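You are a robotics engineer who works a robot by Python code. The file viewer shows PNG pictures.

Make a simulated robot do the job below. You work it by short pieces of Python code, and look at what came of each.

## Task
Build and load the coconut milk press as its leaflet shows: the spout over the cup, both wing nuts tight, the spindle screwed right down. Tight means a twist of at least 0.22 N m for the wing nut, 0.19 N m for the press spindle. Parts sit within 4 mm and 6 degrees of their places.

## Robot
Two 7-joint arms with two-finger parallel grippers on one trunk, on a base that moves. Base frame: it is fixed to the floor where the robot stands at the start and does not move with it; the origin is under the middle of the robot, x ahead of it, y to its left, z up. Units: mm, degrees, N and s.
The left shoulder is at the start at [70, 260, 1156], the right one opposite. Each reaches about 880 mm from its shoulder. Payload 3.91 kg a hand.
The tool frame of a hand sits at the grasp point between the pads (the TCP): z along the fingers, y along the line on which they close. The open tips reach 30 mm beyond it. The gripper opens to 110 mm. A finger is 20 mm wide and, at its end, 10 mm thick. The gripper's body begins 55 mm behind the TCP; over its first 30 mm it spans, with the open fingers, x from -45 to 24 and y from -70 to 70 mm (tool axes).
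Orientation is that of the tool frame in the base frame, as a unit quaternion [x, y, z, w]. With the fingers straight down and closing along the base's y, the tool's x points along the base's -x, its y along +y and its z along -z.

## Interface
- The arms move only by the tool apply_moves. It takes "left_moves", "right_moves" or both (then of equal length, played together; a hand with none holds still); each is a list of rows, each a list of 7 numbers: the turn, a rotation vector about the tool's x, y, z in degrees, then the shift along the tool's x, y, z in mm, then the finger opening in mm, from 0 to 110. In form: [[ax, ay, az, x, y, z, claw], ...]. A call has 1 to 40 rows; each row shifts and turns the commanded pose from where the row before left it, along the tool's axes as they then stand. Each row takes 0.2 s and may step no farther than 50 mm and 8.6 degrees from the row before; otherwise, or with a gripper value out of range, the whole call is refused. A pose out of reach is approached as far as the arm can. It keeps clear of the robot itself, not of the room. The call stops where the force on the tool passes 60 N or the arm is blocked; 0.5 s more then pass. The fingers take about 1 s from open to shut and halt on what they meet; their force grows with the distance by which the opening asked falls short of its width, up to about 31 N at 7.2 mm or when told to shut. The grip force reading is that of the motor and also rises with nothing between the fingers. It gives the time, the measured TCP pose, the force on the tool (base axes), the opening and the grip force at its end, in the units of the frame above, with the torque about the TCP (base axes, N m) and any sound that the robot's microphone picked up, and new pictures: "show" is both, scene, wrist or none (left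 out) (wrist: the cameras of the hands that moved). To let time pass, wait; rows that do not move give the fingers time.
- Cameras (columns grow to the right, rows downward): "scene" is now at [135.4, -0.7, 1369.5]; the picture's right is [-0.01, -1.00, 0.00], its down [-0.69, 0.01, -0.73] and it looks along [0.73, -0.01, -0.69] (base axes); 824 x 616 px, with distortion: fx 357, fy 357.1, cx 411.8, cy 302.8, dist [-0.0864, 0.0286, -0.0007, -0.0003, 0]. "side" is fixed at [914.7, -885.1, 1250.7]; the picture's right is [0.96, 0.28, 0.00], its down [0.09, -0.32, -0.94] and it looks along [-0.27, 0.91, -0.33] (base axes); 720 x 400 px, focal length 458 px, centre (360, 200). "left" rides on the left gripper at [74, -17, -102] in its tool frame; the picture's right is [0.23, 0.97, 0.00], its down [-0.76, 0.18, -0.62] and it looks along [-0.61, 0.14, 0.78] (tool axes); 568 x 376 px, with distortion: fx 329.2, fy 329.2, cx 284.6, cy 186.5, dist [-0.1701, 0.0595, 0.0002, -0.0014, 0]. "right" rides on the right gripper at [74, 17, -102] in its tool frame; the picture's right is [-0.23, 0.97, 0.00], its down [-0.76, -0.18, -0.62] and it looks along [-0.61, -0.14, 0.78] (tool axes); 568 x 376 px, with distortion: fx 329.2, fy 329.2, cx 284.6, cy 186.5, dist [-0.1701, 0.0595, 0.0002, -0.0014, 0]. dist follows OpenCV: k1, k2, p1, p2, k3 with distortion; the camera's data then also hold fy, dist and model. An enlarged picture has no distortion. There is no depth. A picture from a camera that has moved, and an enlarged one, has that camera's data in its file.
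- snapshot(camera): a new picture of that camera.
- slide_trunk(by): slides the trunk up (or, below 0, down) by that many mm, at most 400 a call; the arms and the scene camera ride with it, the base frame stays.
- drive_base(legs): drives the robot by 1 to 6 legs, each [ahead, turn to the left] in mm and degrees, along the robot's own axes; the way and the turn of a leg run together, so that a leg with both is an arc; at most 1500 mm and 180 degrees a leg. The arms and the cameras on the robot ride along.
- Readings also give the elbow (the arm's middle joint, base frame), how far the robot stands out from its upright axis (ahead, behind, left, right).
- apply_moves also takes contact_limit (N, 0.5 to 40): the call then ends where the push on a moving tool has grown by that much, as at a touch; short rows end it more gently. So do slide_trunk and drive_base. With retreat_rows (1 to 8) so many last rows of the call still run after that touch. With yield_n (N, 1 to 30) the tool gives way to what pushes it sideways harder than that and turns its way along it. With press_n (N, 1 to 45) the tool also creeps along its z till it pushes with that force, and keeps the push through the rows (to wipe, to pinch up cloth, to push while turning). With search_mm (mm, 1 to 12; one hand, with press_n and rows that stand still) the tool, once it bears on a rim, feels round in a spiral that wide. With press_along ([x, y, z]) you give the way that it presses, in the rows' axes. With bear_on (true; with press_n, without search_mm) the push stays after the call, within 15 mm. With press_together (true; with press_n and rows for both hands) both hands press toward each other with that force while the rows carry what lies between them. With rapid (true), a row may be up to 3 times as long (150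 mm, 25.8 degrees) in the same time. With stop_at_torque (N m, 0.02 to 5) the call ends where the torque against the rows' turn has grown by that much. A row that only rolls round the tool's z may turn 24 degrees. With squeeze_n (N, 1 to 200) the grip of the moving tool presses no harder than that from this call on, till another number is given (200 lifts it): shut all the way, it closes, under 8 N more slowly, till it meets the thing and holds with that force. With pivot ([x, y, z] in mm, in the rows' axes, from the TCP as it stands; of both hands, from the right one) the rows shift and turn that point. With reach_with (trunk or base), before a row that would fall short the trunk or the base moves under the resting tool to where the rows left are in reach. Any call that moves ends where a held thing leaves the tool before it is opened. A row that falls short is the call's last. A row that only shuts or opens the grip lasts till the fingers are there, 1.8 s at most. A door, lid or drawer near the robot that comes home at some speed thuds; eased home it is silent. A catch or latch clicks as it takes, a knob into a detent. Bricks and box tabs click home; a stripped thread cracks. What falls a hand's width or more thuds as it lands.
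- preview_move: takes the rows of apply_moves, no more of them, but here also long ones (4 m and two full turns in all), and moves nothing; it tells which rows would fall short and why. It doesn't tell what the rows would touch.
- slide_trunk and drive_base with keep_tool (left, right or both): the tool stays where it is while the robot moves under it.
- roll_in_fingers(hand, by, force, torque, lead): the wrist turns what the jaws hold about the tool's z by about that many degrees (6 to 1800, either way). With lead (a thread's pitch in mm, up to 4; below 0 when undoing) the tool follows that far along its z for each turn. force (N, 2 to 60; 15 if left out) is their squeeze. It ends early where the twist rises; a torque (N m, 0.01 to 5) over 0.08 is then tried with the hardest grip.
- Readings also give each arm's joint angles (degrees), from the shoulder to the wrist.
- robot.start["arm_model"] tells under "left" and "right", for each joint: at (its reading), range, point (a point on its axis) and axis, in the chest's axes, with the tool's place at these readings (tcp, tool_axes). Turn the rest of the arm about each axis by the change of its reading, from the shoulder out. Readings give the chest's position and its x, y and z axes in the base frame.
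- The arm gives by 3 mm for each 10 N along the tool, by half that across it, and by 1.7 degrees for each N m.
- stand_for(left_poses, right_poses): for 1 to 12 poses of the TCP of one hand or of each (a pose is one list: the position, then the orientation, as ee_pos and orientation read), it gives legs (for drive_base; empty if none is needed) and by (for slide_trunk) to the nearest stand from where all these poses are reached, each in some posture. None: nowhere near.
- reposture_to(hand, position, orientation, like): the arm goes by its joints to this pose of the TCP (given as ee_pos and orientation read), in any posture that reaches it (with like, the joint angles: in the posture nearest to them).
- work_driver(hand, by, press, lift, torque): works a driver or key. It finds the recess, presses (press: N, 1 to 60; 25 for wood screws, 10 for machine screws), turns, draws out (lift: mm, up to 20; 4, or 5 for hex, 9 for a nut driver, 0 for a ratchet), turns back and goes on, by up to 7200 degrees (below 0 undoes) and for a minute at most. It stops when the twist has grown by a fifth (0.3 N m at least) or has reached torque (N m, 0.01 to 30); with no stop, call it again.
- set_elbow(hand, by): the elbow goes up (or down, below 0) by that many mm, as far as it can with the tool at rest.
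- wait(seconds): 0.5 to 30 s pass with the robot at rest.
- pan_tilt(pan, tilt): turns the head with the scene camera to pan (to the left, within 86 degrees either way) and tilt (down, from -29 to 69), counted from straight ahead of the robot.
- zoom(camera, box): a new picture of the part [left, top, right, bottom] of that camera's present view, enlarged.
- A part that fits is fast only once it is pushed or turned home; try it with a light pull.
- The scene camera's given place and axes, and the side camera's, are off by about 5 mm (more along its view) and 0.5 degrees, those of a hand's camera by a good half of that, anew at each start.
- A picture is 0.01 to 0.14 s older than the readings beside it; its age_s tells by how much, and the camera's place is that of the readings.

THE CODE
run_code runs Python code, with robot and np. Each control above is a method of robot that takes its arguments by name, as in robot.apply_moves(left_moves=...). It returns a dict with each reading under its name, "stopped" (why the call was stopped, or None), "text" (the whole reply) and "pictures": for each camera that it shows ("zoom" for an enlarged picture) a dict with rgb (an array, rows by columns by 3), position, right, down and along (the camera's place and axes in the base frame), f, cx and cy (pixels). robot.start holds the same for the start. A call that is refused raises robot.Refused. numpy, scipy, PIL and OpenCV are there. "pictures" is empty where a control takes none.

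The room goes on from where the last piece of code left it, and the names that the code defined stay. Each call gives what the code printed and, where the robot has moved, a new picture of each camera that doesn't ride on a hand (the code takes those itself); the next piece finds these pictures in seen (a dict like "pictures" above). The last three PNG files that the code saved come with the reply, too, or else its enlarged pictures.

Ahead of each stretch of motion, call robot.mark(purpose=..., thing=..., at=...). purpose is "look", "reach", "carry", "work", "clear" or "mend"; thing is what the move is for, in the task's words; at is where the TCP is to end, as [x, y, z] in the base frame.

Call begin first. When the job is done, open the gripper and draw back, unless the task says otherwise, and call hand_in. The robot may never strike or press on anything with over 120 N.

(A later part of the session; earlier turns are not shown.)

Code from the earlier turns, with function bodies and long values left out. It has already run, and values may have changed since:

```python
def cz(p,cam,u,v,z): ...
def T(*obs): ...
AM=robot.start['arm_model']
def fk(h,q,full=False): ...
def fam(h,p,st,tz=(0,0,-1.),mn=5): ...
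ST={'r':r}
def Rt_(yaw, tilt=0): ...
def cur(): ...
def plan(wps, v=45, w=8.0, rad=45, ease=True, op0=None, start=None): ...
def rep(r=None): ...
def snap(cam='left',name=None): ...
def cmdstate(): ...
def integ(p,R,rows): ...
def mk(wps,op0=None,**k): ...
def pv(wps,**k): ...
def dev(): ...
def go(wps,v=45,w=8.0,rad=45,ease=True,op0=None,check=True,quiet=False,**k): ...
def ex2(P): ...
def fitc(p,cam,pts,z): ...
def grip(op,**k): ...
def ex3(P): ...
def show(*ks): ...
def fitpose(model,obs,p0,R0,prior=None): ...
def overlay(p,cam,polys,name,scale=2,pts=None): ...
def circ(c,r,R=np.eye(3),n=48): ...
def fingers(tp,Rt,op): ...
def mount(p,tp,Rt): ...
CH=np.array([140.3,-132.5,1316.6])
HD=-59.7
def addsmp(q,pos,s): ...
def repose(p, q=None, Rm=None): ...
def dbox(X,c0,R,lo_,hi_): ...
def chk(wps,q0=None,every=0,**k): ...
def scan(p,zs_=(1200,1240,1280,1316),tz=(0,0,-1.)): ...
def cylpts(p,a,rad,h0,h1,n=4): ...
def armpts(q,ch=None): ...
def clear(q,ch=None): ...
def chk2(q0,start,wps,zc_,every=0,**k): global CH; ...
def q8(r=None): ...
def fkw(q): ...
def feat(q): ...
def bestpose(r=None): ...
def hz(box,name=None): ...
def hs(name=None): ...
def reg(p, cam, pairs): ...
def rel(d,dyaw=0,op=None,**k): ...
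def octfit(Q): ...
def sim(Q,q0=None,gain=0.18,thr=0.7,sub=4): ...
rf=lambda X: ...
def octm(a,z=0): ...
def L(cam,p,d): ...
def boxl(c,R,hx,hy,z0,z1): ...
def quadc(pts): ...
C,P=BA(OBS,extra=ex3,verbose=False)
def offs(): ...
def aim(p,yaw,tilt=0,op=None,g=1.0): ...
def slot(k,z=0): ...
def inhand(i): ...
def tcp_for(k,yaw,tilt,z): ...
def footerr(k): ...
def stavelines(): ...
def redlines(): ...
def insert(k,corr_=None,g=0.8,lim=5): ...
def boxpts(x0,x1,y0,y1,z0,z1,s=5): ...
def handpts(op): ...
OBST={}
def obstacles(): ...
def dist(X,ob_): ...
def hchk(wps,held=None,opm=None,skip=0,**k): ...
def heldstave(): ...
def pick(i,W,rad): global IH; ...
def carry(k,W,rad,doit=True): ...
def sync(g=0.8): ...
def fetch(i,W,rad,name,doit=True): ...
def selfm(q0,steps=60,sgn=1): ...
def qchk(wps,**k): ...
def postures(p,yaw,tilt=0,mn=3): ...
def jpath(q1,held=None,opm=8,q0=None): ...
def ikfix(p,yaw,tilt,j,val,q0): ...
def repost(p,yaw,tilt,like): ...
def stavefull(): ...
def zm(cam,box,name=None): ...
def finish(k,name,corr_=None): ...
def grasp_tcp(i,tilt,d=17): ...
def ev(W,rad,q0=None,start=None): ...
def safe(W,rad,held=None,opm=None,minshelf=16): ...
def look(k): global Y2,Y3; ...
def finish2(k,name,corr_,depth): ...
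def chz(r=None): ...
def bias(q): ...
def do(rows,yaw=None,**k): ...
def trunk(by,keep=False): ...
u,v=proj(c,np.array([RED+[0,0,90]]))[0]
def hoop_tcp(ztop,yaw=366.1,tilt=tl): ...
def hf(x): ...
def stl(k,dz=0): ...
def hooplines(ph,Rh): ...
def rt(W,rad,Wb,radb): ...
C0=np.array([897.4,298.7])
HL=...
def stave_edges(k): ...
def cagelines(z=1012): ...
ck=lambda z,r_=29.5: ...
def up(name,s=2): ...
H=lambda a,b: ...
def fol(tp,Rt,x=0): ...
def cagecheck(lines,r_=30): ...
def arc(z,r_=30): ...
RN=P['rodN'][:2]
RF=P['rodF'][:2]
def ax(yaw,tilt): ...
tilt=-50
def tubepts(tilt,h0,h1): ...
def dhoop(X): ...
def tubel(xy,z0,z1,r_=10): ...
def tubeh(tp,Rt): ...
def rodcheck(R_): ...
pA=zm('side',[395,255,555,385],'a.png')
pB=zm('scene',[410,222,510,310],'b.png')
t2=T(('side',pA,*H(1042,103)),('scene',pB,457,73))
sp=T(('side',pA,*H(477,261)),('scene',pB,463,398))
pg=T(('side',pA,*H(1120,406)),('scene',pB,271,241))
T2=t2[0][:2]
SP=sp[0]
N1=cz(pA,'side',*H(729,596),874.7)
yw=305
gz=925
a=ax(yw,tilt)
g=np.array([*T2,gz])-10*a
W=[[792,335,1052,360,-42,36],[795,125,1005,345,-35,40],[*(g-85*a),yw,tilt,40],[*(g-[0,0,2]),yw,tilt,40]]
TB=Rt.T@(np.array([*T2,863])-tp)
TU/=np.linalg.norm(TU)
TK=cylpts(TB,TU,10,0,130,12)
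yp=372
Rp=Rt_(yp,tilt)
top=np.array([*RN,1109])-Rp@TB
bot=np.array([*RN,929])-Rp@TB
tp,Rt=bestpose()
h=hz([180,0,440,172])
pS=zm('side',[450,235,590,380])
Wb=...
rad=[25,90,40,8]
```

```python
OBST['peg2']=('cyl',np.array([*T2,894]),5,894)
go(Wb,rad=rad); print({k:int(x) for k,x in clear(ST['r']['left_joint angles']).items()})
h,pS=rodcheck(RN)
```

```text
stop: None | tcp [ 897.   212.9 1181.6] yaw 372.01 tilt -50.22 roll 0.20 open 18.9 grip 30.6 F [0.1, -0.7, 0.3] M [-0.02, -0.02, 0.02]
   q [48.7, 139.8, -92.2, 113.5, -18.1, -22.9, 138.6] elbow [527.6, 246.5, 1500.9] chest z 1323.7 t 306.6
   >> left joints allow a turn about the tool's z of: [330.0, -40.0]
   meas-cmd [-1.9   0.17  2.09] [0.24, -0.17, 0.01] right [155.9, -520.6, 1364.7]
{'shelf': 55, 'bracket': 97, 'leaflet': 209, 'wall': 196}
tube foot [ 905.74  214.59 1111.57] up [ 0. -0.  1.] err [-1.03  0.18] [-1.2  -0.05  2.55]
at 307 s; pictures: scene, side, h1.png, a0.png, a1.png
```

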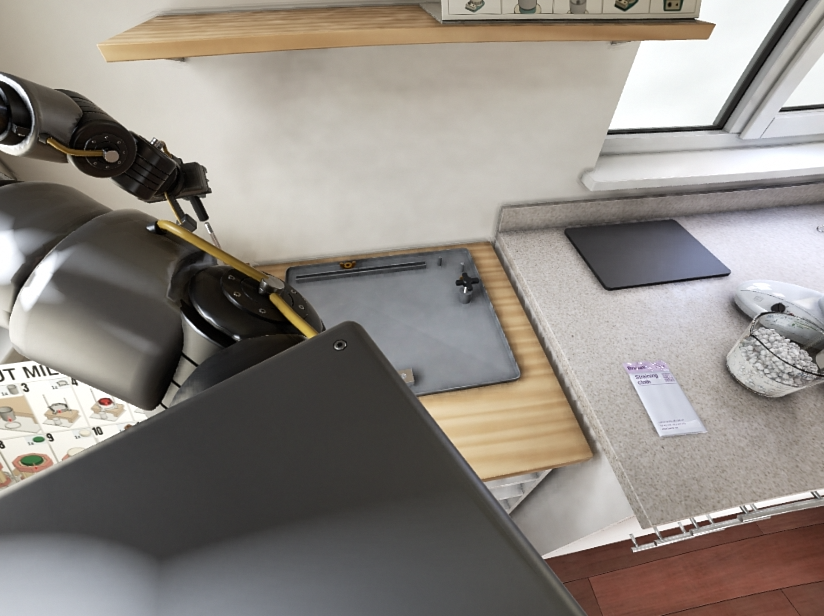

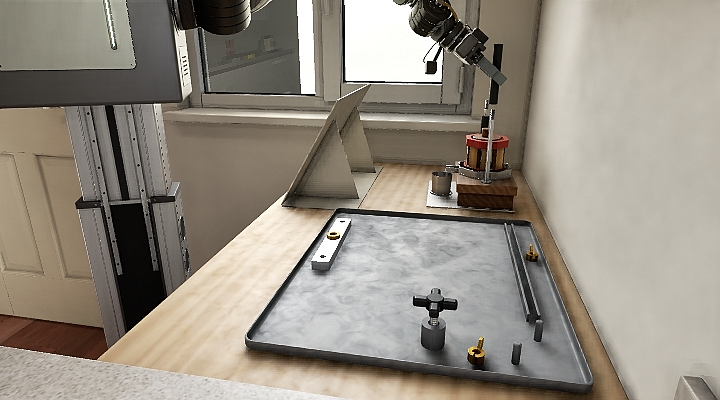

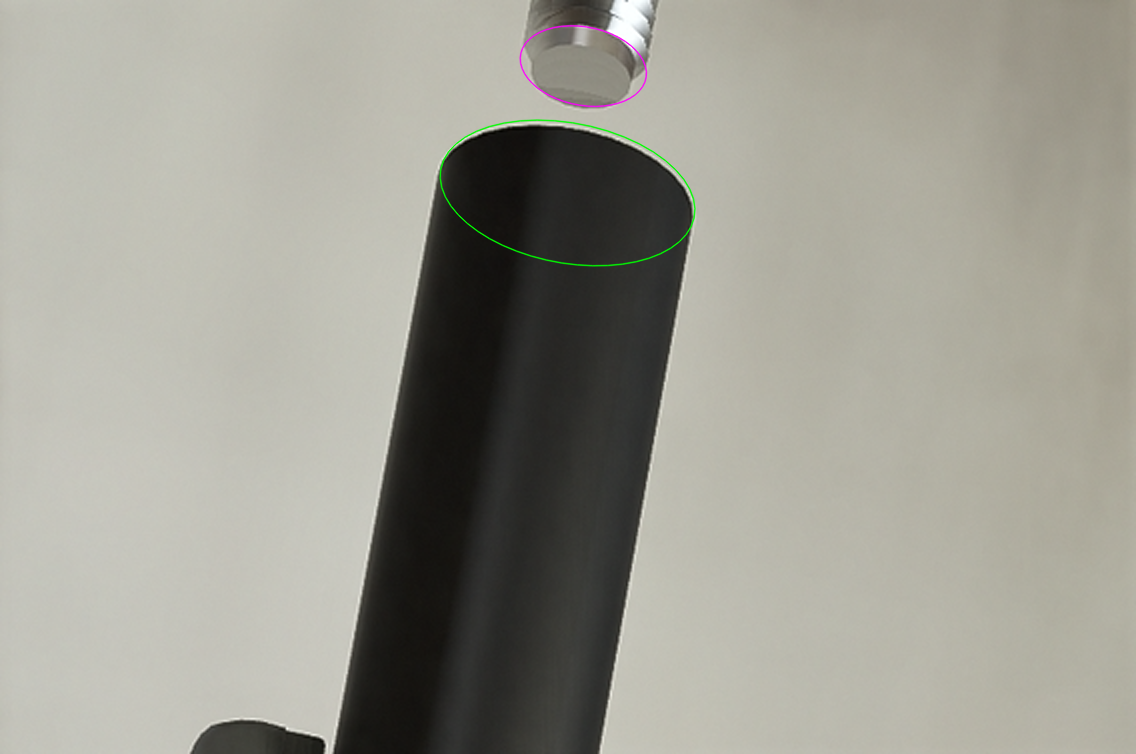

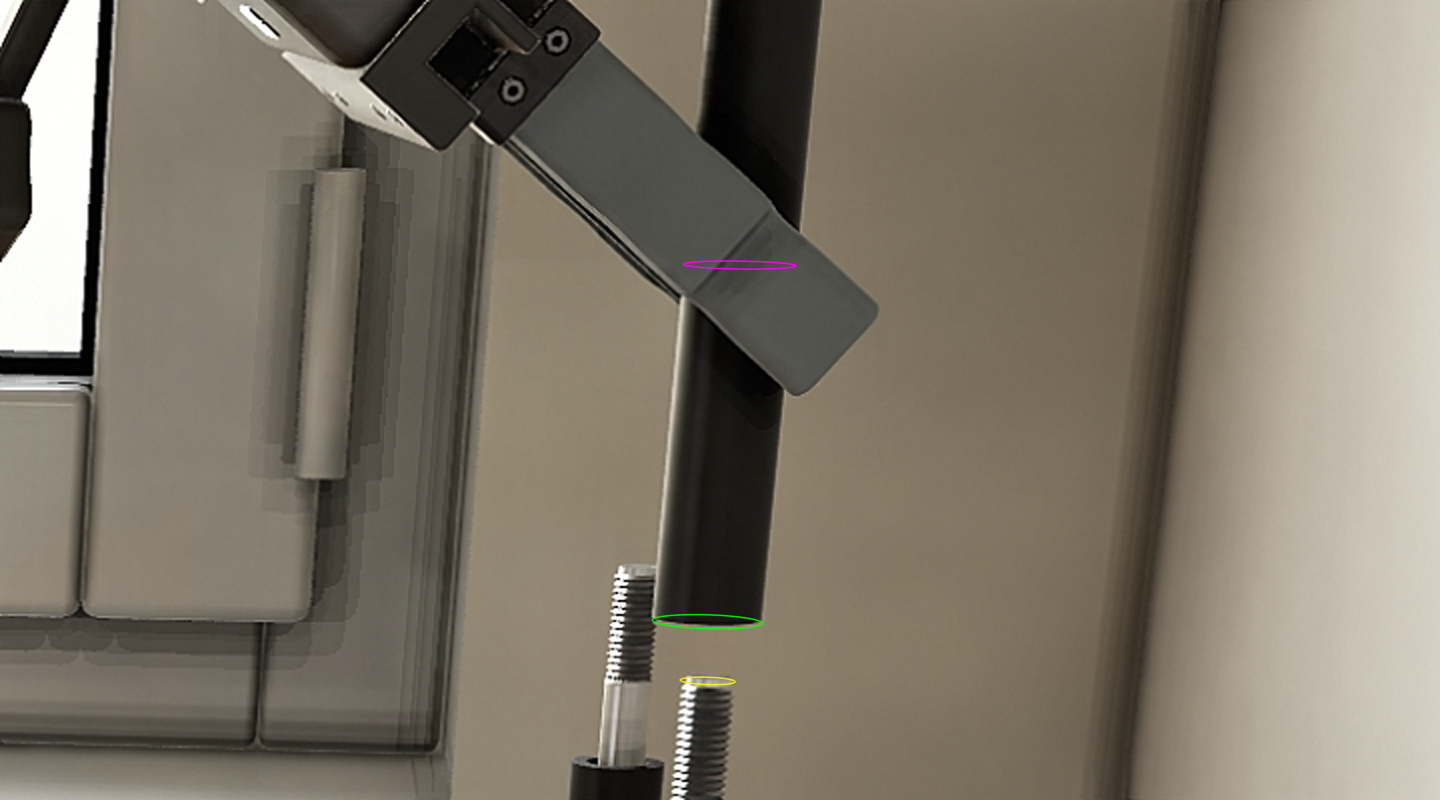

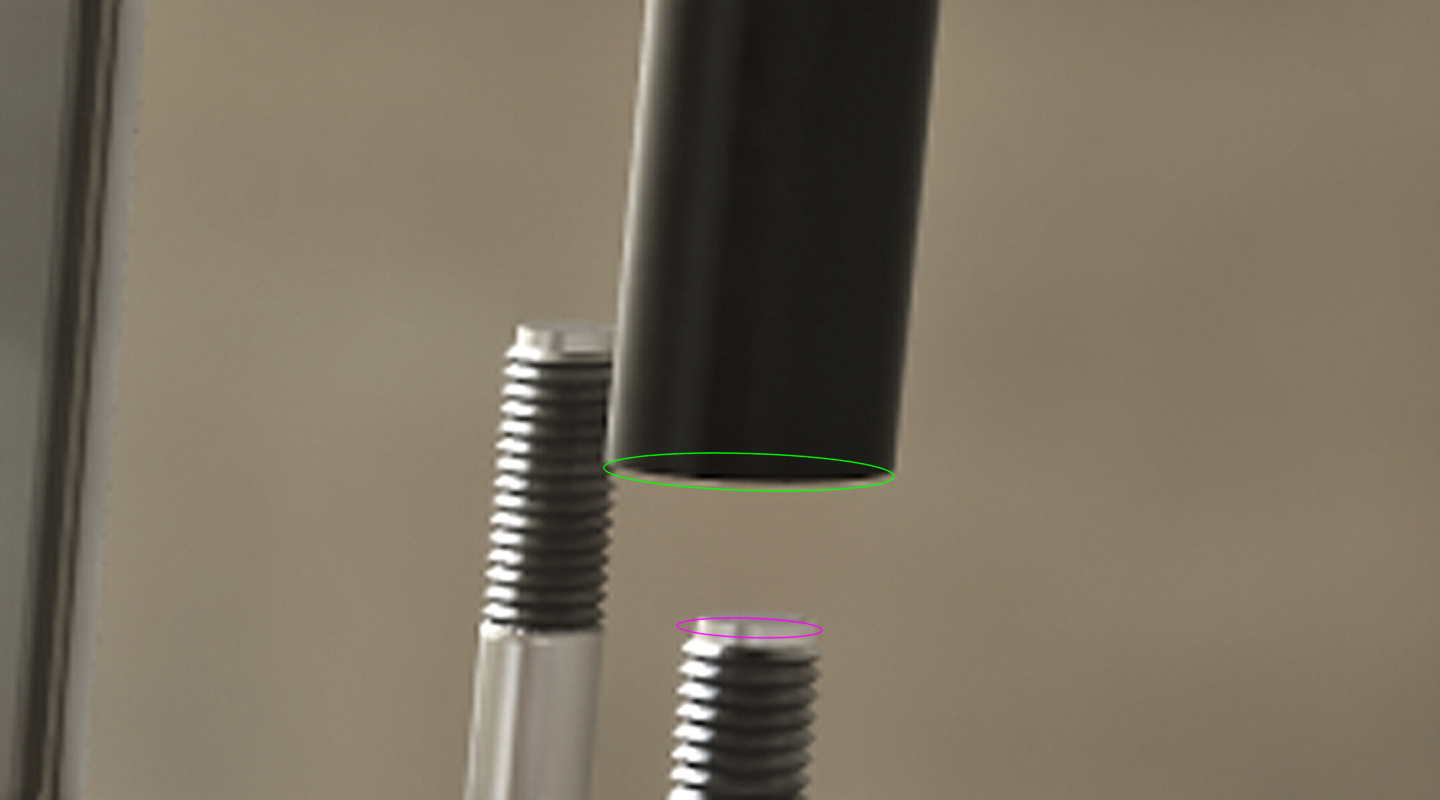

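```python
W=[rel([0.9,-0.1,-5]),rel([0.9,-0.1,-187])]
print(ev(W,1),pv(W,v=5,ease=False,rad=1))
r=go(W,v=5,ease=False,rad=1,contact_limit=8)
tp,Rt=bestpose(); print('foot',tp+Rt@TB,Rt@TU,offs())
pS=zm('side',[int(u-70),int(v-35),int(u+60),int(v+45)]); overlay(pS,'side',tubeh(tp,Rt)+HL,'a1.png',scale=2)
h=hs(); overlay(h,'left',tubeh(tp,Rt)+HL,'h1.png',scale=2)
```

```text
{'n': 6, 'err': np.float64(0.2), 'shelf': 68, 'leaf': 107, 'j1': (50, 67), 'j5': -16, 'q4': 102, 'end': [68, 122, -129, 103, 7, -35, 127]} 38 rows: every row is in reach
stop: stopped in row 38 (left hand): the force on the tool changed by as much as was asked; the commanded pose now lies on the row's line, as far along as the tool got | tcp [898.7 211.3 997.8] yaw 372.12 tilt -50.33 roll -0.12 open 18.9 grip 30.9 F [1.3, 0.2, 0.0] M [-0.02, 0.03, 0.01]
   q [68.4, 122.9, -127.8, 103.5, 5.7, -34.7, 125.7] elbow [595.4, 259.7, 1373.2] chest z 1323.6 t 315.0
   >> left joints allow a turn about the tool's z of: [330.0, -80.0]
   >> stopped in row 38 (left hand): the force on the tool changed by as much as was asked; the commanded pose now lies on the row's line, as far along as the tool got
   meas-cmd [-1.1  -1.33  0.  ] [-0.04, -0.35, 0.12] right [155.9, -520.4, 1364.6]
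foot [906.89 213.87 927.68] [-0.  0.  1.] [-1.21 -0.39  0.34]
at 315 s; pictures: scene, side, a1.png, h1.png
```

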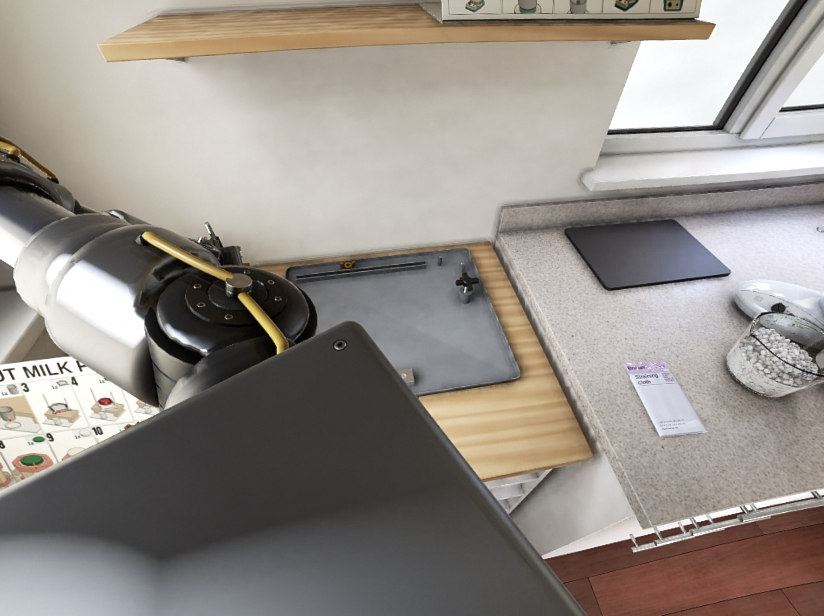

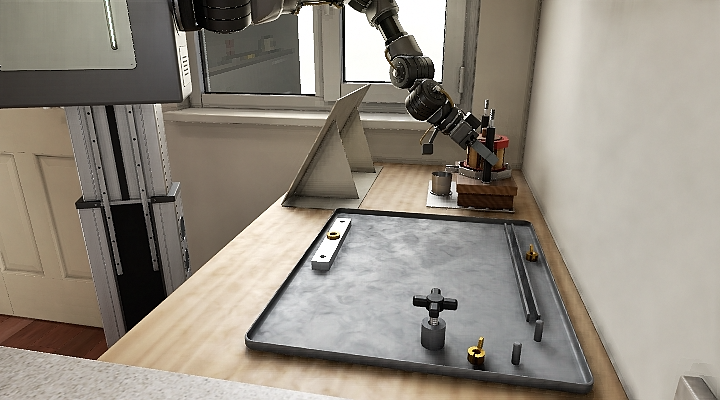

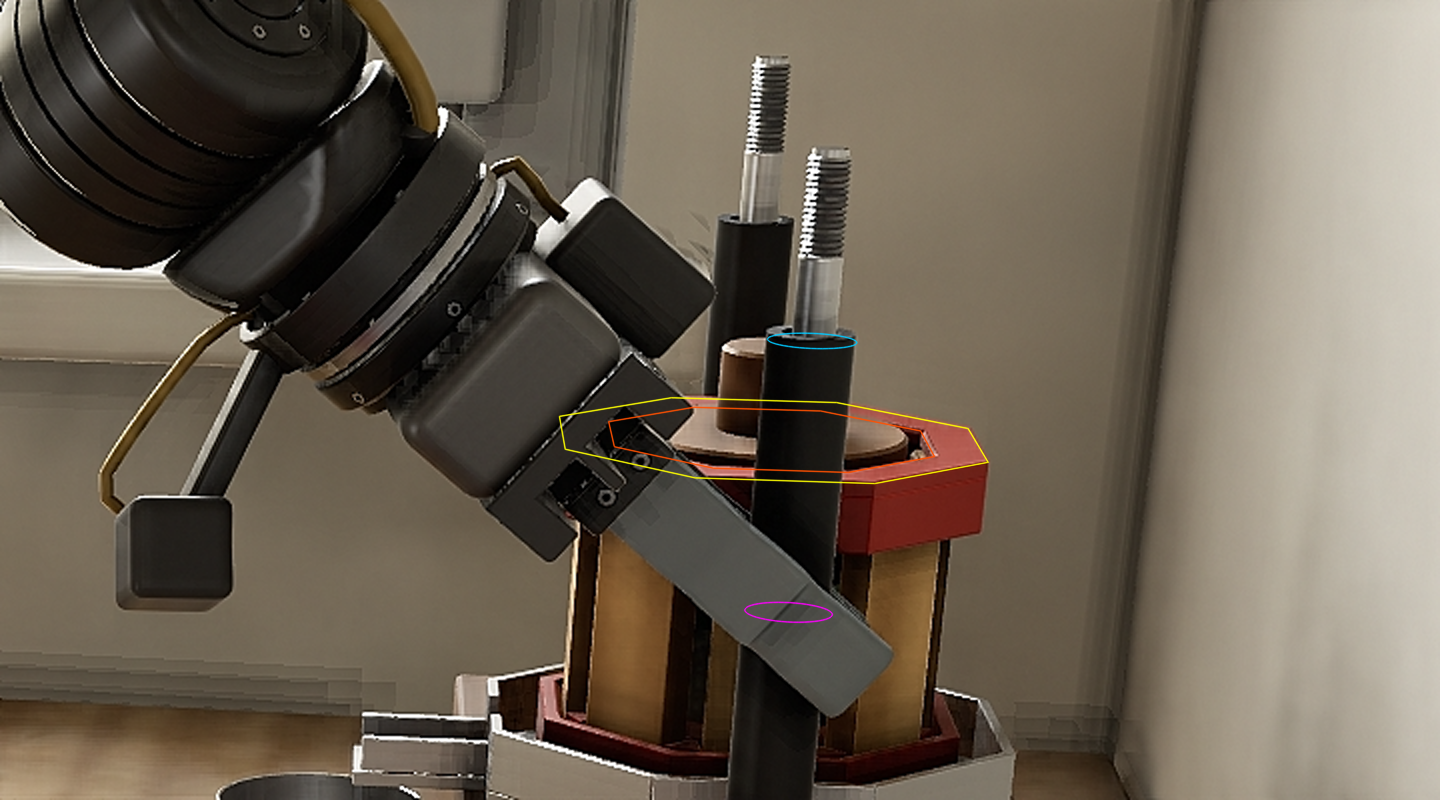

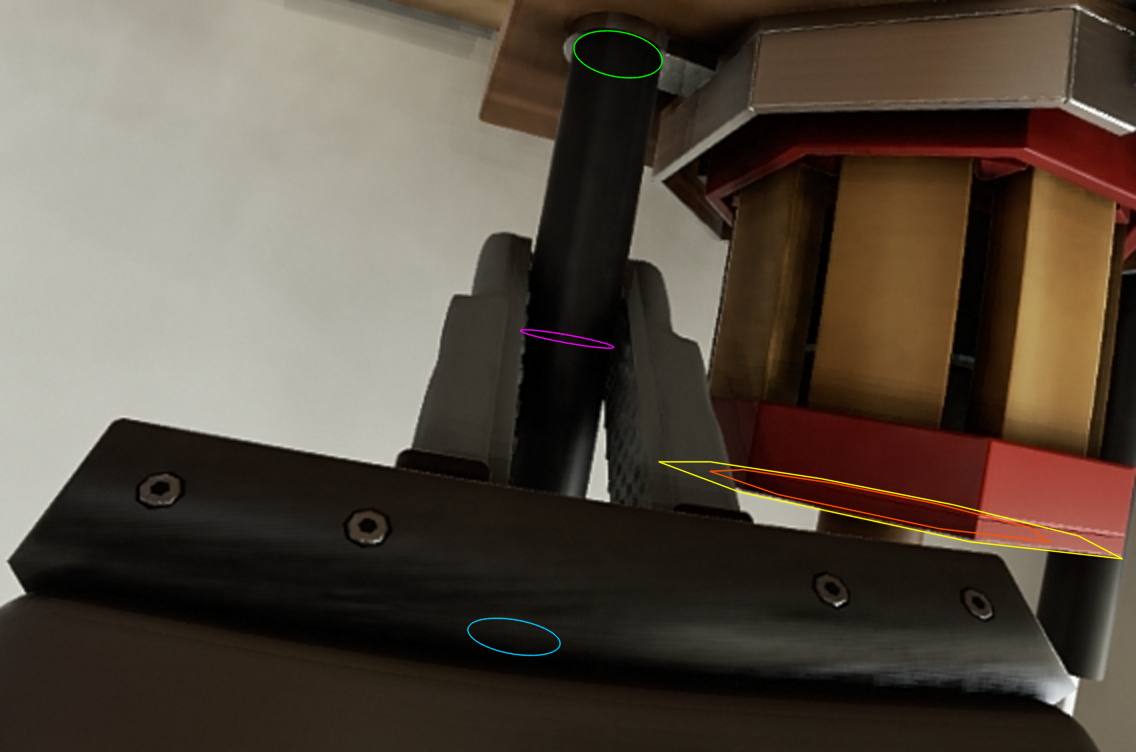

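```python
robot.mark(purpose='clear',thing='tube',at=[853,202,1036])
grip(27)
a=ax(yp,tilt); W=[rel(-60*a)]; print(ev(W,5)); go(W,v=25)
OBST['tubeN']=('cyl',P['rodN'],10,1059)
pA=zm('side',[285,208,385,278],'a.png'); up('a.png')
pB=zm('side',[500,232,560,272],'b.png'); up('b.png')
pC=zm('scene',[325,248,375,285],'c.png')
```

```text
stop: None | tcp [898.2 211.6 997.7] yaw 372.07 tilt -49.84 roll 0.09 open 26.8 grip 0.1 F [0.6, 0.3, 0.1] M [-0.01, 0.02, 0.02]
   q [68.1, 122.9, -127.2, 103.5, 4.7, -34.5, 126.2] elbow [593.2, 257.8, 1374.2] chest z 1323.7 t 315.9
   >> left joints allow a turn about the tool's z of: [330.0, -80.0]
{'n': 2, 'err': np.float64(0.1), 'shelf': 173, 'leaf': 94, 'j1': (63, 65), 'j5': 4, 'q4': 109, 'end': [63, 130, -122, 115, 5, -39, 124]}
stop: None | tcp [ 851.5  203.9 1036.6] yaw 372.07 tilt -49.84 roll 0.09 open 26.8 grip 0.0 F [-0.1, -0.2, -0.4] M [-0.02, -0.01, -0.02]
   q [62.8, 131.2, -120.8, 116.2, 3.1, -38.4, 124.4] elbow [553.8, 271.7, 1409.8] chest z 1318.2 t 317.1
   >> left joints allow a turn about the tool's z of: [310.0, -60.0]
   meas-cmd [-3.34  0.83  0.23] [0.05, 0.17, 0.07] right [157.0, -518.9, 1363.7]
at 317 s; pictures: scene, side, a.png, b.png, c.png
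```

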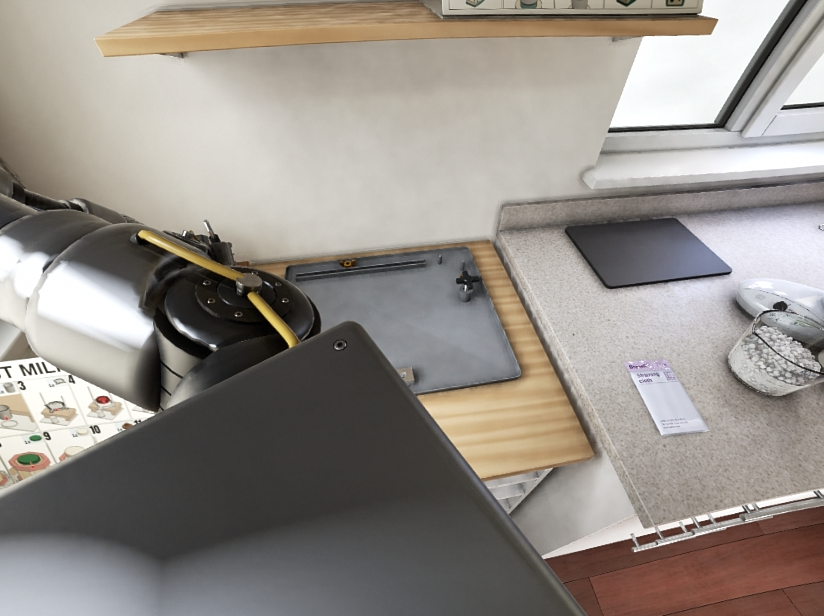

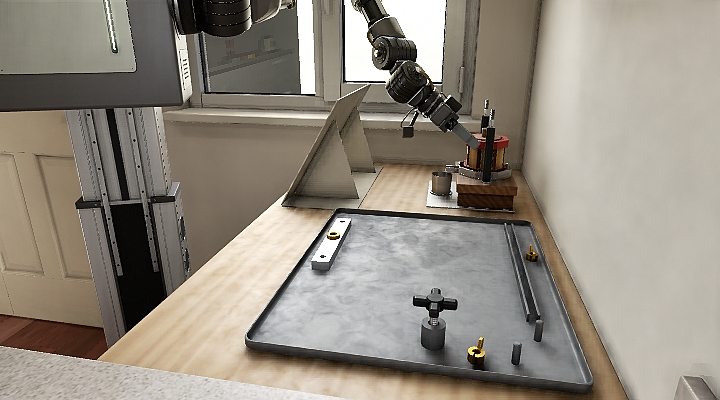

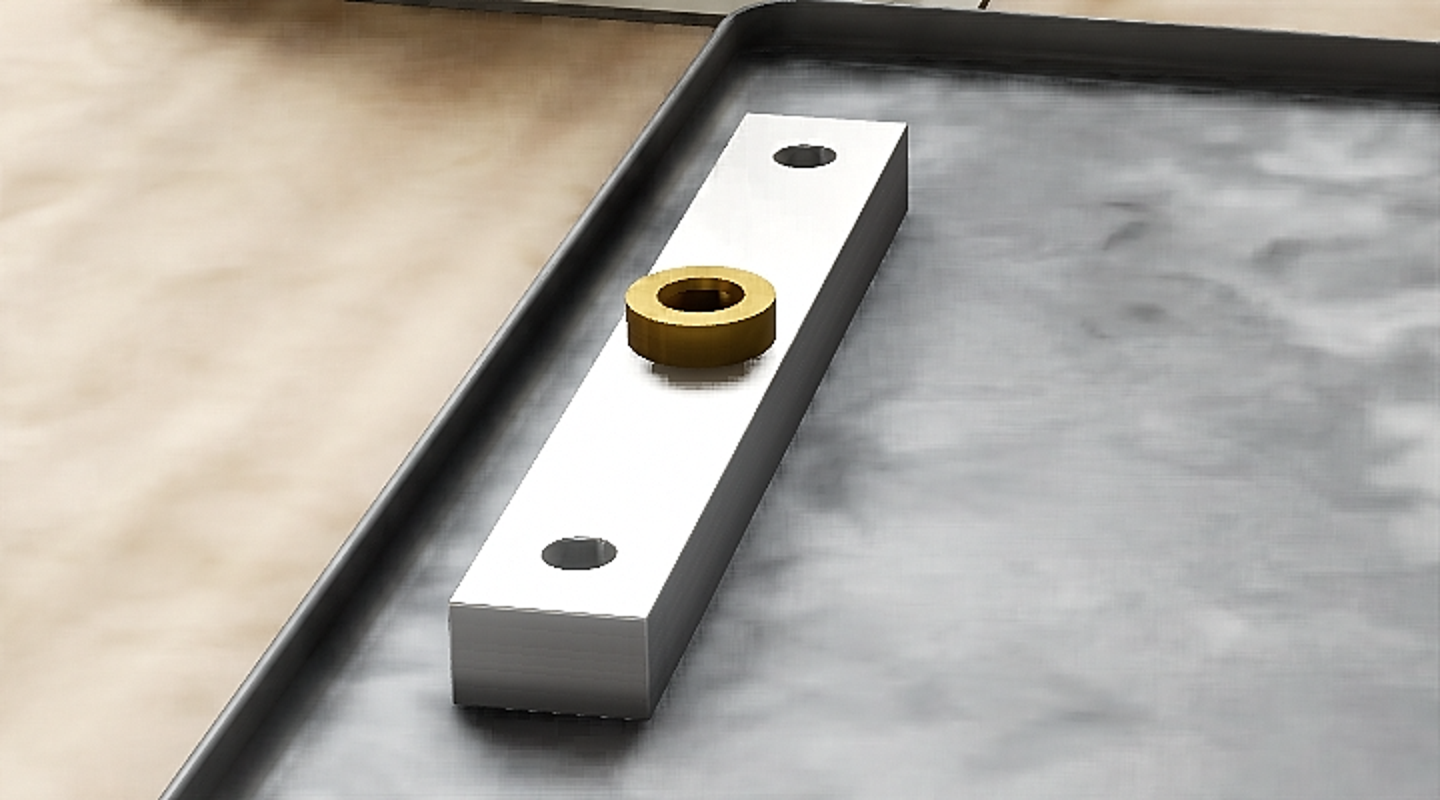

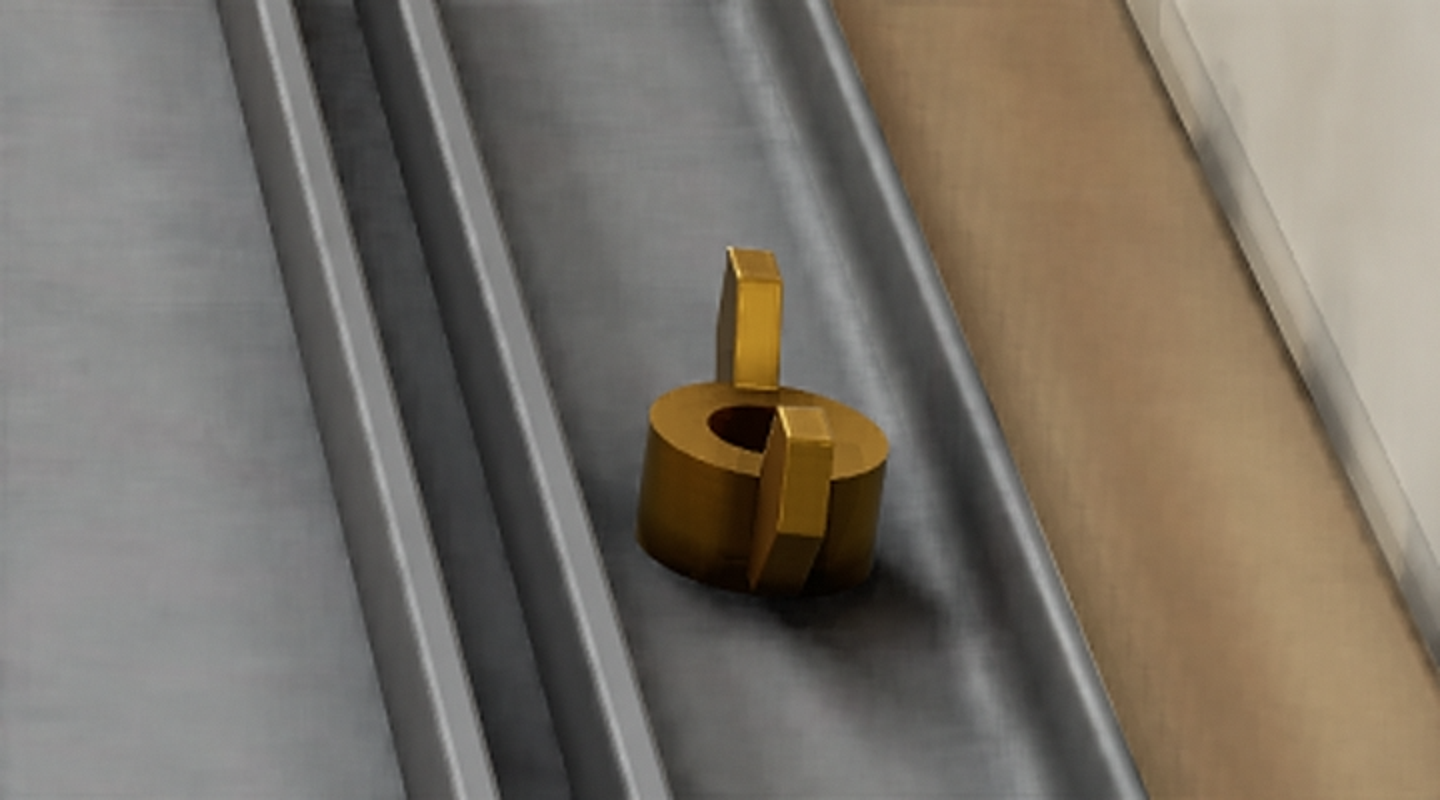

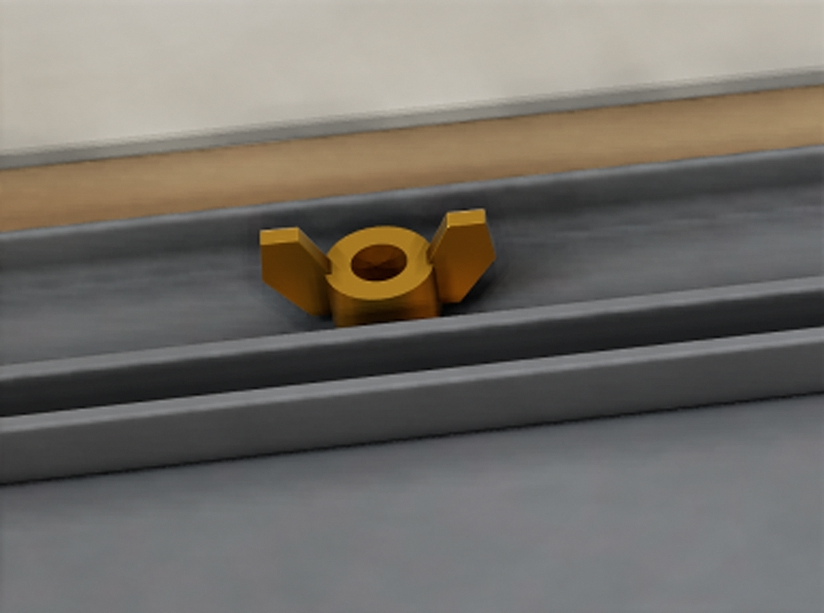

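```python
for z in (881.0,):
    cs=[cz(pA,'side',*H(a,b),z) for a,b in ((748,113),(907,123),(648,618),(450,603))]
    hl=cz(pA,'side',*H(805,156),z); hr=cz(pA,'side',*H(579,553),z)
    print(np.round(cs,1),hl,hr,np.linalg.norm(hl-hr),np.degrees(np.arctan2(*(hl-hr)[1::-1]))-90,np.linalg.norm(cs[0]-cs[1]),np.linalg.norm(cs[2]-cs[3]),np.linalg.norm(cs[1]-cs[2]))
print('bottom',cz(pA,'side',*H(455,705),863),cz(pA,'side',*H(650,720),863),cz(pA,'side',*H(908,210),863))
print('nut',cz(pA,'side',*H(701,295),889.5),fitc(pA,'side',[H(626,299),H(650,274),H(700,266),H(750,272),H(776,293),H(750,319),H(700,326),H(650,318)],889.5),fitc(pA,'side',[H(658,295),H(700,278),H(745,294),H(700,312)],889.5))
print('hole',fitc(pA,'side',[H(541,553),H(579,536),H(617,553),H(579,570)],881))
print('rim',[cz(pA,'side',*H(a,b),875) for a,b in ((160,798),(450,395),(715,25))])
print('n2 hub',T(('side',pB,*H(768,432)),('scene',pC,379,262)))
for nm,(a,b),(c,d) in (('far wing outer top',(750,249),(260,230)),('far inner',(758,280),(299,229)),('near inner',(800,406),(446,212)),('near outer',(808,439),(485,210)),('near low',(800,536),(495,256))): print(nm,T(('side',pB,*H(a,b)),('scene',pC,c,d)))
print('rack',cz(pB,'side',*H(440,0),875),cz(pB,'side',*H(670,798),875),'rim',cz(pB,'side',*H(815,0),875),cz(pB,'side',*H(1130,798),875))
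print(fitc(pC,'scene',[(326,265),(345,236),(380,226),(415,233),(432,256),(415,288),(378,298),(340,289)],874.7),fitc(pC,'scene',[(351,263),(379,243),(406,261),(379,281)],874.7))
```

```text
[[ 599.     1.4  881. ]
 [ 630.2    4.7  881. ]
 [ 654.1 -204.4  881. ]
 [ 622.6 -208.1  881. ]] [616.66 -16.65 881.  ] [ 635.75 -186.21  881.  ] 170.6343536337255 6.4240683740396065 31.36305790724757 31.693417997082918 210.54108393665652
bottom [ 622.55 -207.71  863.  ] [ 653.74 -203.96  863.  ] [630.21   4.52 863.  ]
nut [ 626.66 -102.51  889.5 ] (array([ 626.82, -102.67]), np.float64(13.08), array([-0.01,  0.4 , -0.09, -0.18, -0.17,  0.44, -0.01, -0.4 ])) (array([ 626.72, -102.41]), np.float64(7.47), array([ 0.08, -0.08,  0.07, -0.07]))
hole (array([ 635.74, -186.17]), np.float64(6.06), array([-0.01,  0.01, -0.01,  0.01]))
rim [array([ 600.77, -267.46,  875.  ]), array([ 587.89, -123.68,  875.  ]), array([571.12,  60.54, 875.  ])]
n2 hub (array([1003.18,  -55.83,  874.65]), array([0.39, 0.39]))
far wing outer top (array([1001.95,  -35.07,  884.39]), array([0.93, 0.93]))
far inner (array([1002.16,  -42.26,  884.24]), array([0.72, 0.72]))
near inner (array([1004.44,  -69.83,  884.43]), array([0.92, 0.92]))
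near outer (array([1004.63,  -77.12,  884.45]), array([0.8, 0.8]))
near low (array([1004.5 ,  -77.51,  874.16]), array([0.08, 0.08]))
rack [976.05  40.45 875.  ] [ 990.72 -134.74  875.  ] rim [1013.19   50.94  875.  ] [1028.46 -123.99  875.  ]
(array([1003.73,  -55.75]), np.float64(10.3), array([-0.22,  0.28,  0.14, -0.14, -0.34,  0.38,  0.05, -0.18])) (array([1003.72,  -55.58]), np.float64(5.35), array([-0.15,  0.14, -0.15,  0.15]))
at 317 s; pictures: none, as the robot has not moved
```

```python
q=ST['r']['left_joint angles']; p_,R_,pts,axs=fk('left',q,True); print(np.round(np.linalg.norm(np.diff(np.r_[pts,[p_]],axis=0),axis=1),1), np.linalg.norm(pts[5]-p_))
zs=(1000,1050,1100,1150,1200,1250,1320)
for p in ([*RN,1135],[*RN,1108],[*RF,1135],[*C0,1138],[*C0,1175]):
    scan(np.round(p),zs)
BC=np.array([626.3,-101.7])
scan([*BC,896],(1250,1320,1360,1400,1430))
```

```text
[ 72.4 113.5 266.7 234.2  77.5  55.  135. ] 190.00004368872175
[ 907.  214. 1135.] 1000 [(-49, 0, 34, 36), (-33, 11, 32, 42), (-12, 8, 33, 39), (8, 8, 36, 30), (29, 10, 39, 15), (47, 4, 41, 0)]
[ 907.  214. 1135.] 1050 [(-67, 7, 36, 54), (-47, 11, 33, 58), (-20, 7, 29, 58), (16, 7, 33, 53), (44, 11, 39, 40), (68, 5, 43, 6)]
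[ 907.  214. 1135.] 1100 [(-83, 0, 40, 67), (-63, 14, 18, 71), (-28, 8, 16, 79), (17, 7, 21, 80), (54, 12, 37, 69), (82, 1, 43, 33)]
[ 907.  214. 1135.] 1150 [(-81, 2, 0, 86), (-51, 13, 3, 97), (-17, 9, 6, 105), (19, 9, 12, 107), (53, 13, 20, 103), (82, 1, 26, 89)]
[ 907.  214. 1135.] 1200 [(-83, 0, 0, 111), (-55, 17, 0, 124), (-25, 13, 0, 133), (12, 12, 2, 136), (43, 14, 1, 135), (78, 5, 2, 127)]
[ 907.  214. 1135.] 1250 [(-81, 2, 0, 143), (-50, 20, 0, 158), (-19, 16, 0, 165), (13, 15, 0, 168), (45, 18, 0, 167), (76, 7, 0, 160)]
[ 907.  214. 1135.] 1320 [(-76, 7, 0, 193), (-52, 26, 0, 207), (-19, 22, 0, 215), (13, 22, 0, 218), (46, 24, 0, 216), (79, 4, 0, 207)]
[ 907.  214. 1108.] 1000 [(-60, 2, 61, 40), (-40, 10, 59, 43), (-13, 7, 60, 40), (15, 7, 63, 30), (41, 11, 66, 11), (61, 0, 69, 0)]
[ 907.  214. 1108.] 1050 [(-77, 5, 63, 49), (-55, 12, 50, 54), (-21, 7, 49, 56), (16, 7, 52, 54), (51, 12, 67, 39), (77, 3, 69, 0)]
[ 907.  214. 1108.] 1100 [(-81, 2, 30, 62), (-55, 13, 33, 69), (-23, 9, 37, 77), (18, 8, 40, 80), (51, 12, 50, 73), (82, 1, 68, 52)]
[ 907.  214. 1108.] 1150 [(-80, 3, 7, 81), (-53, 15, 20, 92), (-17, 11, 27, 102), (12, 10, 31, 105), (48, 14, 35, 104), (81, 2, 36, 92)]
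[ 907.  214. 1108.] 1200 [(-79, 4, 0, 106), (-49, 18, 12, 121), (-18, 14, 16, 131), (13, 14, 17, 134), (44, 16, 17, 133), (81, 2, 18, 124)]
[ 907.  214. 1108.] 1250 [(-83, 0, 0, 134), (-51, 22, 2, 153), (-19, 18, 1, 162), (13, 18, 0, 166), (46, 20, 0, 164), (78, 5, 3, 158)]
[ 907.  214. 1108.] 1320 [(-76, 7, 0, 185), (-52, 29, 0, 202), (-19, 25, 0, 212), (13, 24, 0, 216), (46, 26, 0, 213), (78, 5, 0, 203)]
[ 888.  384. 1135.] 1000 none
[ 888.  384. 1135.] 1050 none
[ 888.  384. 1135.] 1100 none
[ 888.  384. 1135.] 1150 [(-19, 9, 102, 47), (-14, 12, 100, 51), (-3, 14, 102, 52), (2, 14, 105, 51), (13, 12, 115, 48), (24, 4, 133, 36)]
[ 888.  384. 1135.] 1200 [(-42, 2, 91, 73), (-26, 19, 70, 92), (-9, 24, 74, 97), (8, 24, 83, 96), (25, 19, 99, 90), (41, 4, 131, 70)]
[ 888.  384. 1135.] 1250 [(-48, 7, 63, 116), (-33, 22, 52, 131), (-15, 28, 56, 136), (8, 27, 68, 136), (26, 19, 81, 132), (48, 4, 111, 112)]
[ 888.  384. 1135.] 1320 [(-54, 4, 47, 162), (-39, 22, 38, 183), (-22, 29, 44, 189), (-3, 26, 51, 192), (15, 19, 60, 190), (38, 4, 71, 182)]
[ 897.  299. 1138.] 1000 none
[ 897.  299. 1138.] 1050 [(-40, 3, 60, 9), (-26, 16, 53, 23), (-10, 16, 57, 25), (6, 16, 68, 20), (22, 17, 82, 10), (36, 9, 83, 0)]
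[ 897.  299. 1138.] 1100 [(-57, 11, 43, 41), (-39, 19, 33, 54), (-17, 15, 41, 56), (12, 15, 61, 54), (35, 17, 82, 46), (58, 9, 83, 14)]
[ 897.  299. 1138.] 1150 [(-73, 6, 41, 58), (-53, 22, 17, 80), (-18, 16, 33, 88), (13, 16, 45, 88), (49, 20, 70, 77), (73, 4, 84, 33)]
[ 897.  299. 1138.] 1200 [(-82, 1, 19, 93), (-57, 23, 17, 112), (-19, 18, 18, 121), (21, 18, 32, 122), (58, 24, 48, 111), (82, 1, 85, 75)]
[ 897.  299. 1138.] 1250 [(-80, 3, 11, 136), (-53, 25, 4, 148), (-20, 21, 6, 157), (15, 21, 17, 158), (49, 26, 24, 153), (81, 2, 39, 135)]
[ 897.  299. 1138.] 1320 [(-83, 0, 9, 184), (-55, 28, 0, 199), (-20, 26, 3, 209), (15, 27, 6, 210), (50, 29, 6, 205), (80, 3, 5, 191)]
[ 897.  299. 1175.] 1000 none
[ 897.  299. 1175.] 1050 [(-4, 2, 47, 5)]
[ 897.  299. 1175.] 1100 [(-45, 5, 24, 40), (-31, 18, 15, 54), (-16, 16, 23, 55), (6, 15, 40, 54), (22, 16, 59, 48), (42, 11, 69, 27)]
[ 897.  299. 1175.] 1150 [(-62, 9, 12, 70), (-45, 20, 5, 84), (-17, 15, 14, 91), (13, 15, 31, 89), (41, 18, 57, 79), (63, 7, 67, 48)]
[ 897.  299. 1175.] 1200 [(-74, 9, 0, 100), (-54, 22, 0, 117), (-18, 16, 2, 124), (13, 16, 19, 125), (50, 21, 44, 116), (75, 7, 67, 83)]
[ 897.  299. 1175.] 1250 [(-83, 0, 1, 136), (-63, 20, 0, 150), (-26, 19, 0, 159), (14, 19, 13, 161), (53, 24, 28, 154), (81, 2, 56, 132)]
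[ 897.  299. 1175.] 1320 [(-82, 1, 0, 193), (-54, 27, 0, 206), (-20, 23, 0, 213), (15, 24, 7, 214), (50, 29, 11, 209), (83, 0, 12, 194)]
[np.float64(626.3), np.float64(-101.7), 896] 1250 none
[np.float64(626.3), np.float64(-101.7), 896] 1320 none
[np.float64(626.3), np.float64(-101.7), 896] 1360 [(-77, 5, 177, 81)]
[np.float64(626.3), np.float64(-101.7), 896] 1400 [(-71, 12, 174, 82), (-45, 12, 72, 154)]
[np.float64(626.3), np.float64(-101.7), 896] 1430 [(-74, 9, 212, 52), (-57, 18, 129, 117), (-42, 17, 71, 154), (-28, 16, 39, 154)]
at 317 s; pictures: none, as the robot has not moved
```

```python
def scan2(p,tz,zc_):
    st=(CH[0],CH[1],HD,zc_); s,m,E=fam('left',p,st,tz,mn=4); k=(s[:,5]>-80)&(s[:,2]<0); s,m,E=s[k],m[k],E[k]
    if not len(s): return 'none'
    o=np.argsort(s[:,4]); o=o[np.unique(np.linspace(0,len(o)-1,5).astype(int))]; out=[]
    for i in o:
        c=clear(list(s[i])+[0],np.array([CH[0],CH[1],zc_])); out.append((int(s[i,0]),int(s[i,4]),int(m[i]),int(min(c['shelf'],c['bracket'])),int(c['leaflet'])))
    return out
for tl_ in (-45,-30,-15,15,30,45):
    tz=Rt_(276.2,tl_)[:,2]
    for zc_ in (1200,1320):
        print(tl_,zc_,'pick',scan2(np.array([*BC,872])-22*tz,tz,zc_))
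        print('          place',scan2(np.array([*C0,1114])-22*tz,tz,zc_))
```

```text
-45 1200 pick none
          place none
-45 1320 pick none
          place none
-30 1200 pick none
          place [(36, -27, 9, 105, 74), (38, -17, 14, 109, 79), (41, -1, 16, 122, 78), (46, 14, 15, 139, 72), (56, 29, 6, 159, 57)]
-30 1320 pick none
          place [(60, -39, 5, 73, 155), (54, -24, 19, 79, 171), (56, -1, 23, 98, 173), (60, 15, 17, 109, 169), (75, 36, 5, 127, 150)]
-15 1200 pick none
          place [(11, -60, 5, 66, 81), (20, -38, 26, 54, 101), (23, -3, 22, 72, 105), (28, 32, 24, 95, 98), (49, 60, 6, 136, 62)]
-15 1320 pick none
          place [(34, -68, 10, 26, 172), (36, -44, 32, 34, 190), (32, -6, 29, 52, 197), (30, 25, 26, 62, 195), (44, 59, 6, 79, 177)]
15 1200 pick none
          place [(12, -74, 9, 0, 114), (1, -39, 16, 3, 129), (-8, -2, 14, 7, 134), (-18, 35, 17, 6, 134), (-29, 77, 6, 8, 121)]
15 1320 pick none
          place [(36, -75, 8, 0, 195), (13, -45, 27, 0, 209), (-8, -6, 24, 0, 216), (-30, 33, 26, 0, 214), (-56, 70, 9, 0, 202)]
30 1200 pick none
          place [(11, -79, 4, 15, 116), (-6, -47, 15, 15, 133), (-23, -6, 12, 15, 141), (-40, 35, 14, 9, 140), (-60, 75, 5, 1, 128)]
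30 1320 pick none
          place [(22, -73, 10, 0, 200), (-1, -49, 27, 0, 212), (-19, -24, 23, 0, 217), (-35, 0, 21, 0, 218), (-57, 34, 8, 0, 215)]
45 1200 pick none
          place [(-3, -74, 9, 26, 125), (-20, -46, 14, 22, 138), (-34, -20, 11, 27, 144), (-47, 6, 10, 37, 144), (-60, 33, 5, 53, 142)]
45 1320 pick [(83, -72, 6, 119, 211)]
          place [(7, -78, 5, 0, 199), (-13, -60, 23, 0, 211), (-28, -43, 25, 0, 215), (-40, -26, 21, 0, 217), (-57, 0, 8, 0, 217)]
at 317 s; pictures: none, as the robot has not moved
```

```python
N2=np.array([1003.4,-55.9,874.7])
for nm,p in (('n1',[*N1[:2],895]),('n2',[*N2[:2],895]),('sp',[*SP[:2],946])):
    for zc_ in (1080,1130,1180,1240): print(nm,zc_,scan2(np.array(p),(0,0,-1.),zc_))
LO,HI=np.array(AM['left']['range']).T
def simseq(seq,q0=None,s0=None,z0=None,verbose=True,every=0):
    """seq: ('go',W,rad) or ('trunk',by,keep)"""
    global CH
    old=CH.copy(); q=np.array(ST['r']['left_joint angles'] if q0 is None else q0,float); s=np.array(cmdstate() if s0 is None else s0,float); z=old[2] if z0 is None else z0; res=[]
    try:
        for st in seq:
            CH=np.array([old[0],old[1],z])
            if st[0]=='go':
                Q=plan(st[1],rad=st[2],start=s,**(st[3] if len(st)>3 else {})); qs=sim(Q,q); zs_=np.full(len(qs),z); s=Q[-1].copy()
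                err=max(np.linalg.norm(fkw(a)[0]-b[:3]) for a,b in zip(qs,Q))
            else:
                n=int(abs(st[1])/15)+2; dz=np.linspace(0,st[1],n)[1:]; zs_=z+dz
                if st[2]:
                    Q=np.array([s-np.r_[0,0,d,0,0,0] for d in dz]); qs=sim(Q,q); err=max(np.linalg.norm(fkw(a)[0]-b[:3]) for a,b in zip(qs,Q))
                else: qs=np.tile(q,(len(dz),1)); err=0; s[2]+=st[1]
                z+=st[1]
            cl=[clear(a,np.array([old[0],old[1],b])) for a,b in zip(qs,zs_)]
            low=min(armpts(a,np.array([old[0],old[1],b]))[:,2].min() for a,b in zip(qs,zs_))
            q=qs[-1]; d=dict(n=len(qs),err=round(float(err),1),shelf=int(min(min(c['shelf'],c['bracket']) for c in cl)),leaf=int(min(c['leaflet'] for c in cl)),wall=int(min(c['wall'] for c in cl)),low=int(low),marg=int(np.minimum(qs-LO,HI-qs)[:,:6].min()),end=np.round(q).astype(int).tolist(),z=round(z))
            res.append(d)
            if verbose: print(st[0],d)
            if every:
                for i in range(0,len(qs),every): print('     ',i,np.round(qs[i]).astype(int),{a:int(b) for a,b in cl[i].items()})
    finally: CH=old
    return res,q,s,z
seq=[('go',[[800,150,1020,350,-35,46],[740,-60,975,300,0,46]],[60]),('trunk',85,True),('go',[[*BC,935,276.4,0,46],[*BC,896,276.4,0,46]],[20]),
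     ('go',[[*BC,935,276.4,0,0],[780,-80,1000,276.4,0,0]],[20]),('trunk',-230,True),('go',[[790,150,1140,276.2,0,0],[*C0,1145,276.2,0,0],[*C0,1092,276.2,0,0]],[60,5])]
simseq(seq);
```

```text
n1 1080 [(110, -78, 5, 200, 132), (113, -72, 5, 193, 132)]
n1 1130 [(103, -77, 6, 182, 132), (106, -71, 12, 173, 132), (109, -65, 5, 166, 133)]
n1 1180 [(96, -74, 9, 166, 141), (99, -69, 14, 156, 142), (102, -63, 9, 149, 142)]
n1 1240 [(84, -77, 6, 169, 166), (86, -73, 10, 159, 166), (89, -69, 14, 150, 166), (91, -64, 19, 142, 167), (96, -53, 6, 131, 167)]
n2 1080 [(-38, -64, 19, 162, 80), (-34, -37, 22, 142, 89), (-39, 0, 14, 142, 102), (-47, 30, 11, 140, 109), (-59, 65, 6, 165, 114)]
n2 1130 [(-41, -50, 24, 128, 91), (-40, -29, 24, 116, 99), (-45, 0, 18, 118, 108), (-51, 22, 14, 115, 113), (-61, 51, 4, 130, 117)]
n2 1180 [(101, -79, 4, 167, 90), (-49, -35, 16, 100, 111), (-50, -14, 15, 97, 119), (-54, 7, 11, 96, 125), (-61, 29, 4, 97, 128)]
n2 1240 [(77, -77, 6, 156, 116), (83, -73, 10, 143, 117), (90, -68, 15, 131, 120), (96, -63, 14, 120, 123)]
sp 1080 none
sp 1130 [(121, -72, 10, 118, 126)]
sp 1180 [(113, -71, 12, 100, 137)]
sp 1240 [(96, -76, 7, 103, 160), (104, -67, 16, 79, 163), (109, -58, 7, 70, 166)]
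go {'n': 13, 'err': 0.1, 'shelf': 39, 'leaf': 85, 'wall': 246, 'low': 1076, 'marg': 15, 'end': [30, 101, -61, 125, -59, -9, 114], 'z': 1319}
trunk {'n': 6, 'err': 0.0, 'shelf': 17, 'leaf': 180, 'wall': 247, 'low': 1084, 'marg': 20, 'end': [25, 92, -69, 116, -48, -16, 108], 'z': 1404}
go {'n': 5, 'err': 0.2, 'shelf': 15, 'leaf': 153, 'wall': 244, 'low': 1005, 'marg': 17, 'end': [20, 75, -73, 121, -48, -37, 95], 'z': 1404}
go {'n': 6, 'err': 0.2, 'shelf': 15, 'leaf': 154, 'wall': 216, 'low': 1029, 'marg': 18, 'end': [30, 91, -64, 111, -58, -10, 83], 'z': 1404}
trunk {'n': 16, 'err': 0.1, 'shelf': 19, 'leaf': 85, 'wall': 218, 'low': 1109, 'marg': 6, 'end': [18, 116, -27, 123, -71, 17, 92], 'z': 1174}
go {'n': 13, 'err': 0.2, 'shelf': 0, 'leaf': 88, 'wall': 82, 'low': 1122, 'marg': 3, 'end': [15, 123, -81, 50, -57, 63, 17], 'z': 1174}
at 317 s; pictures: none, as the robot has not moved
```

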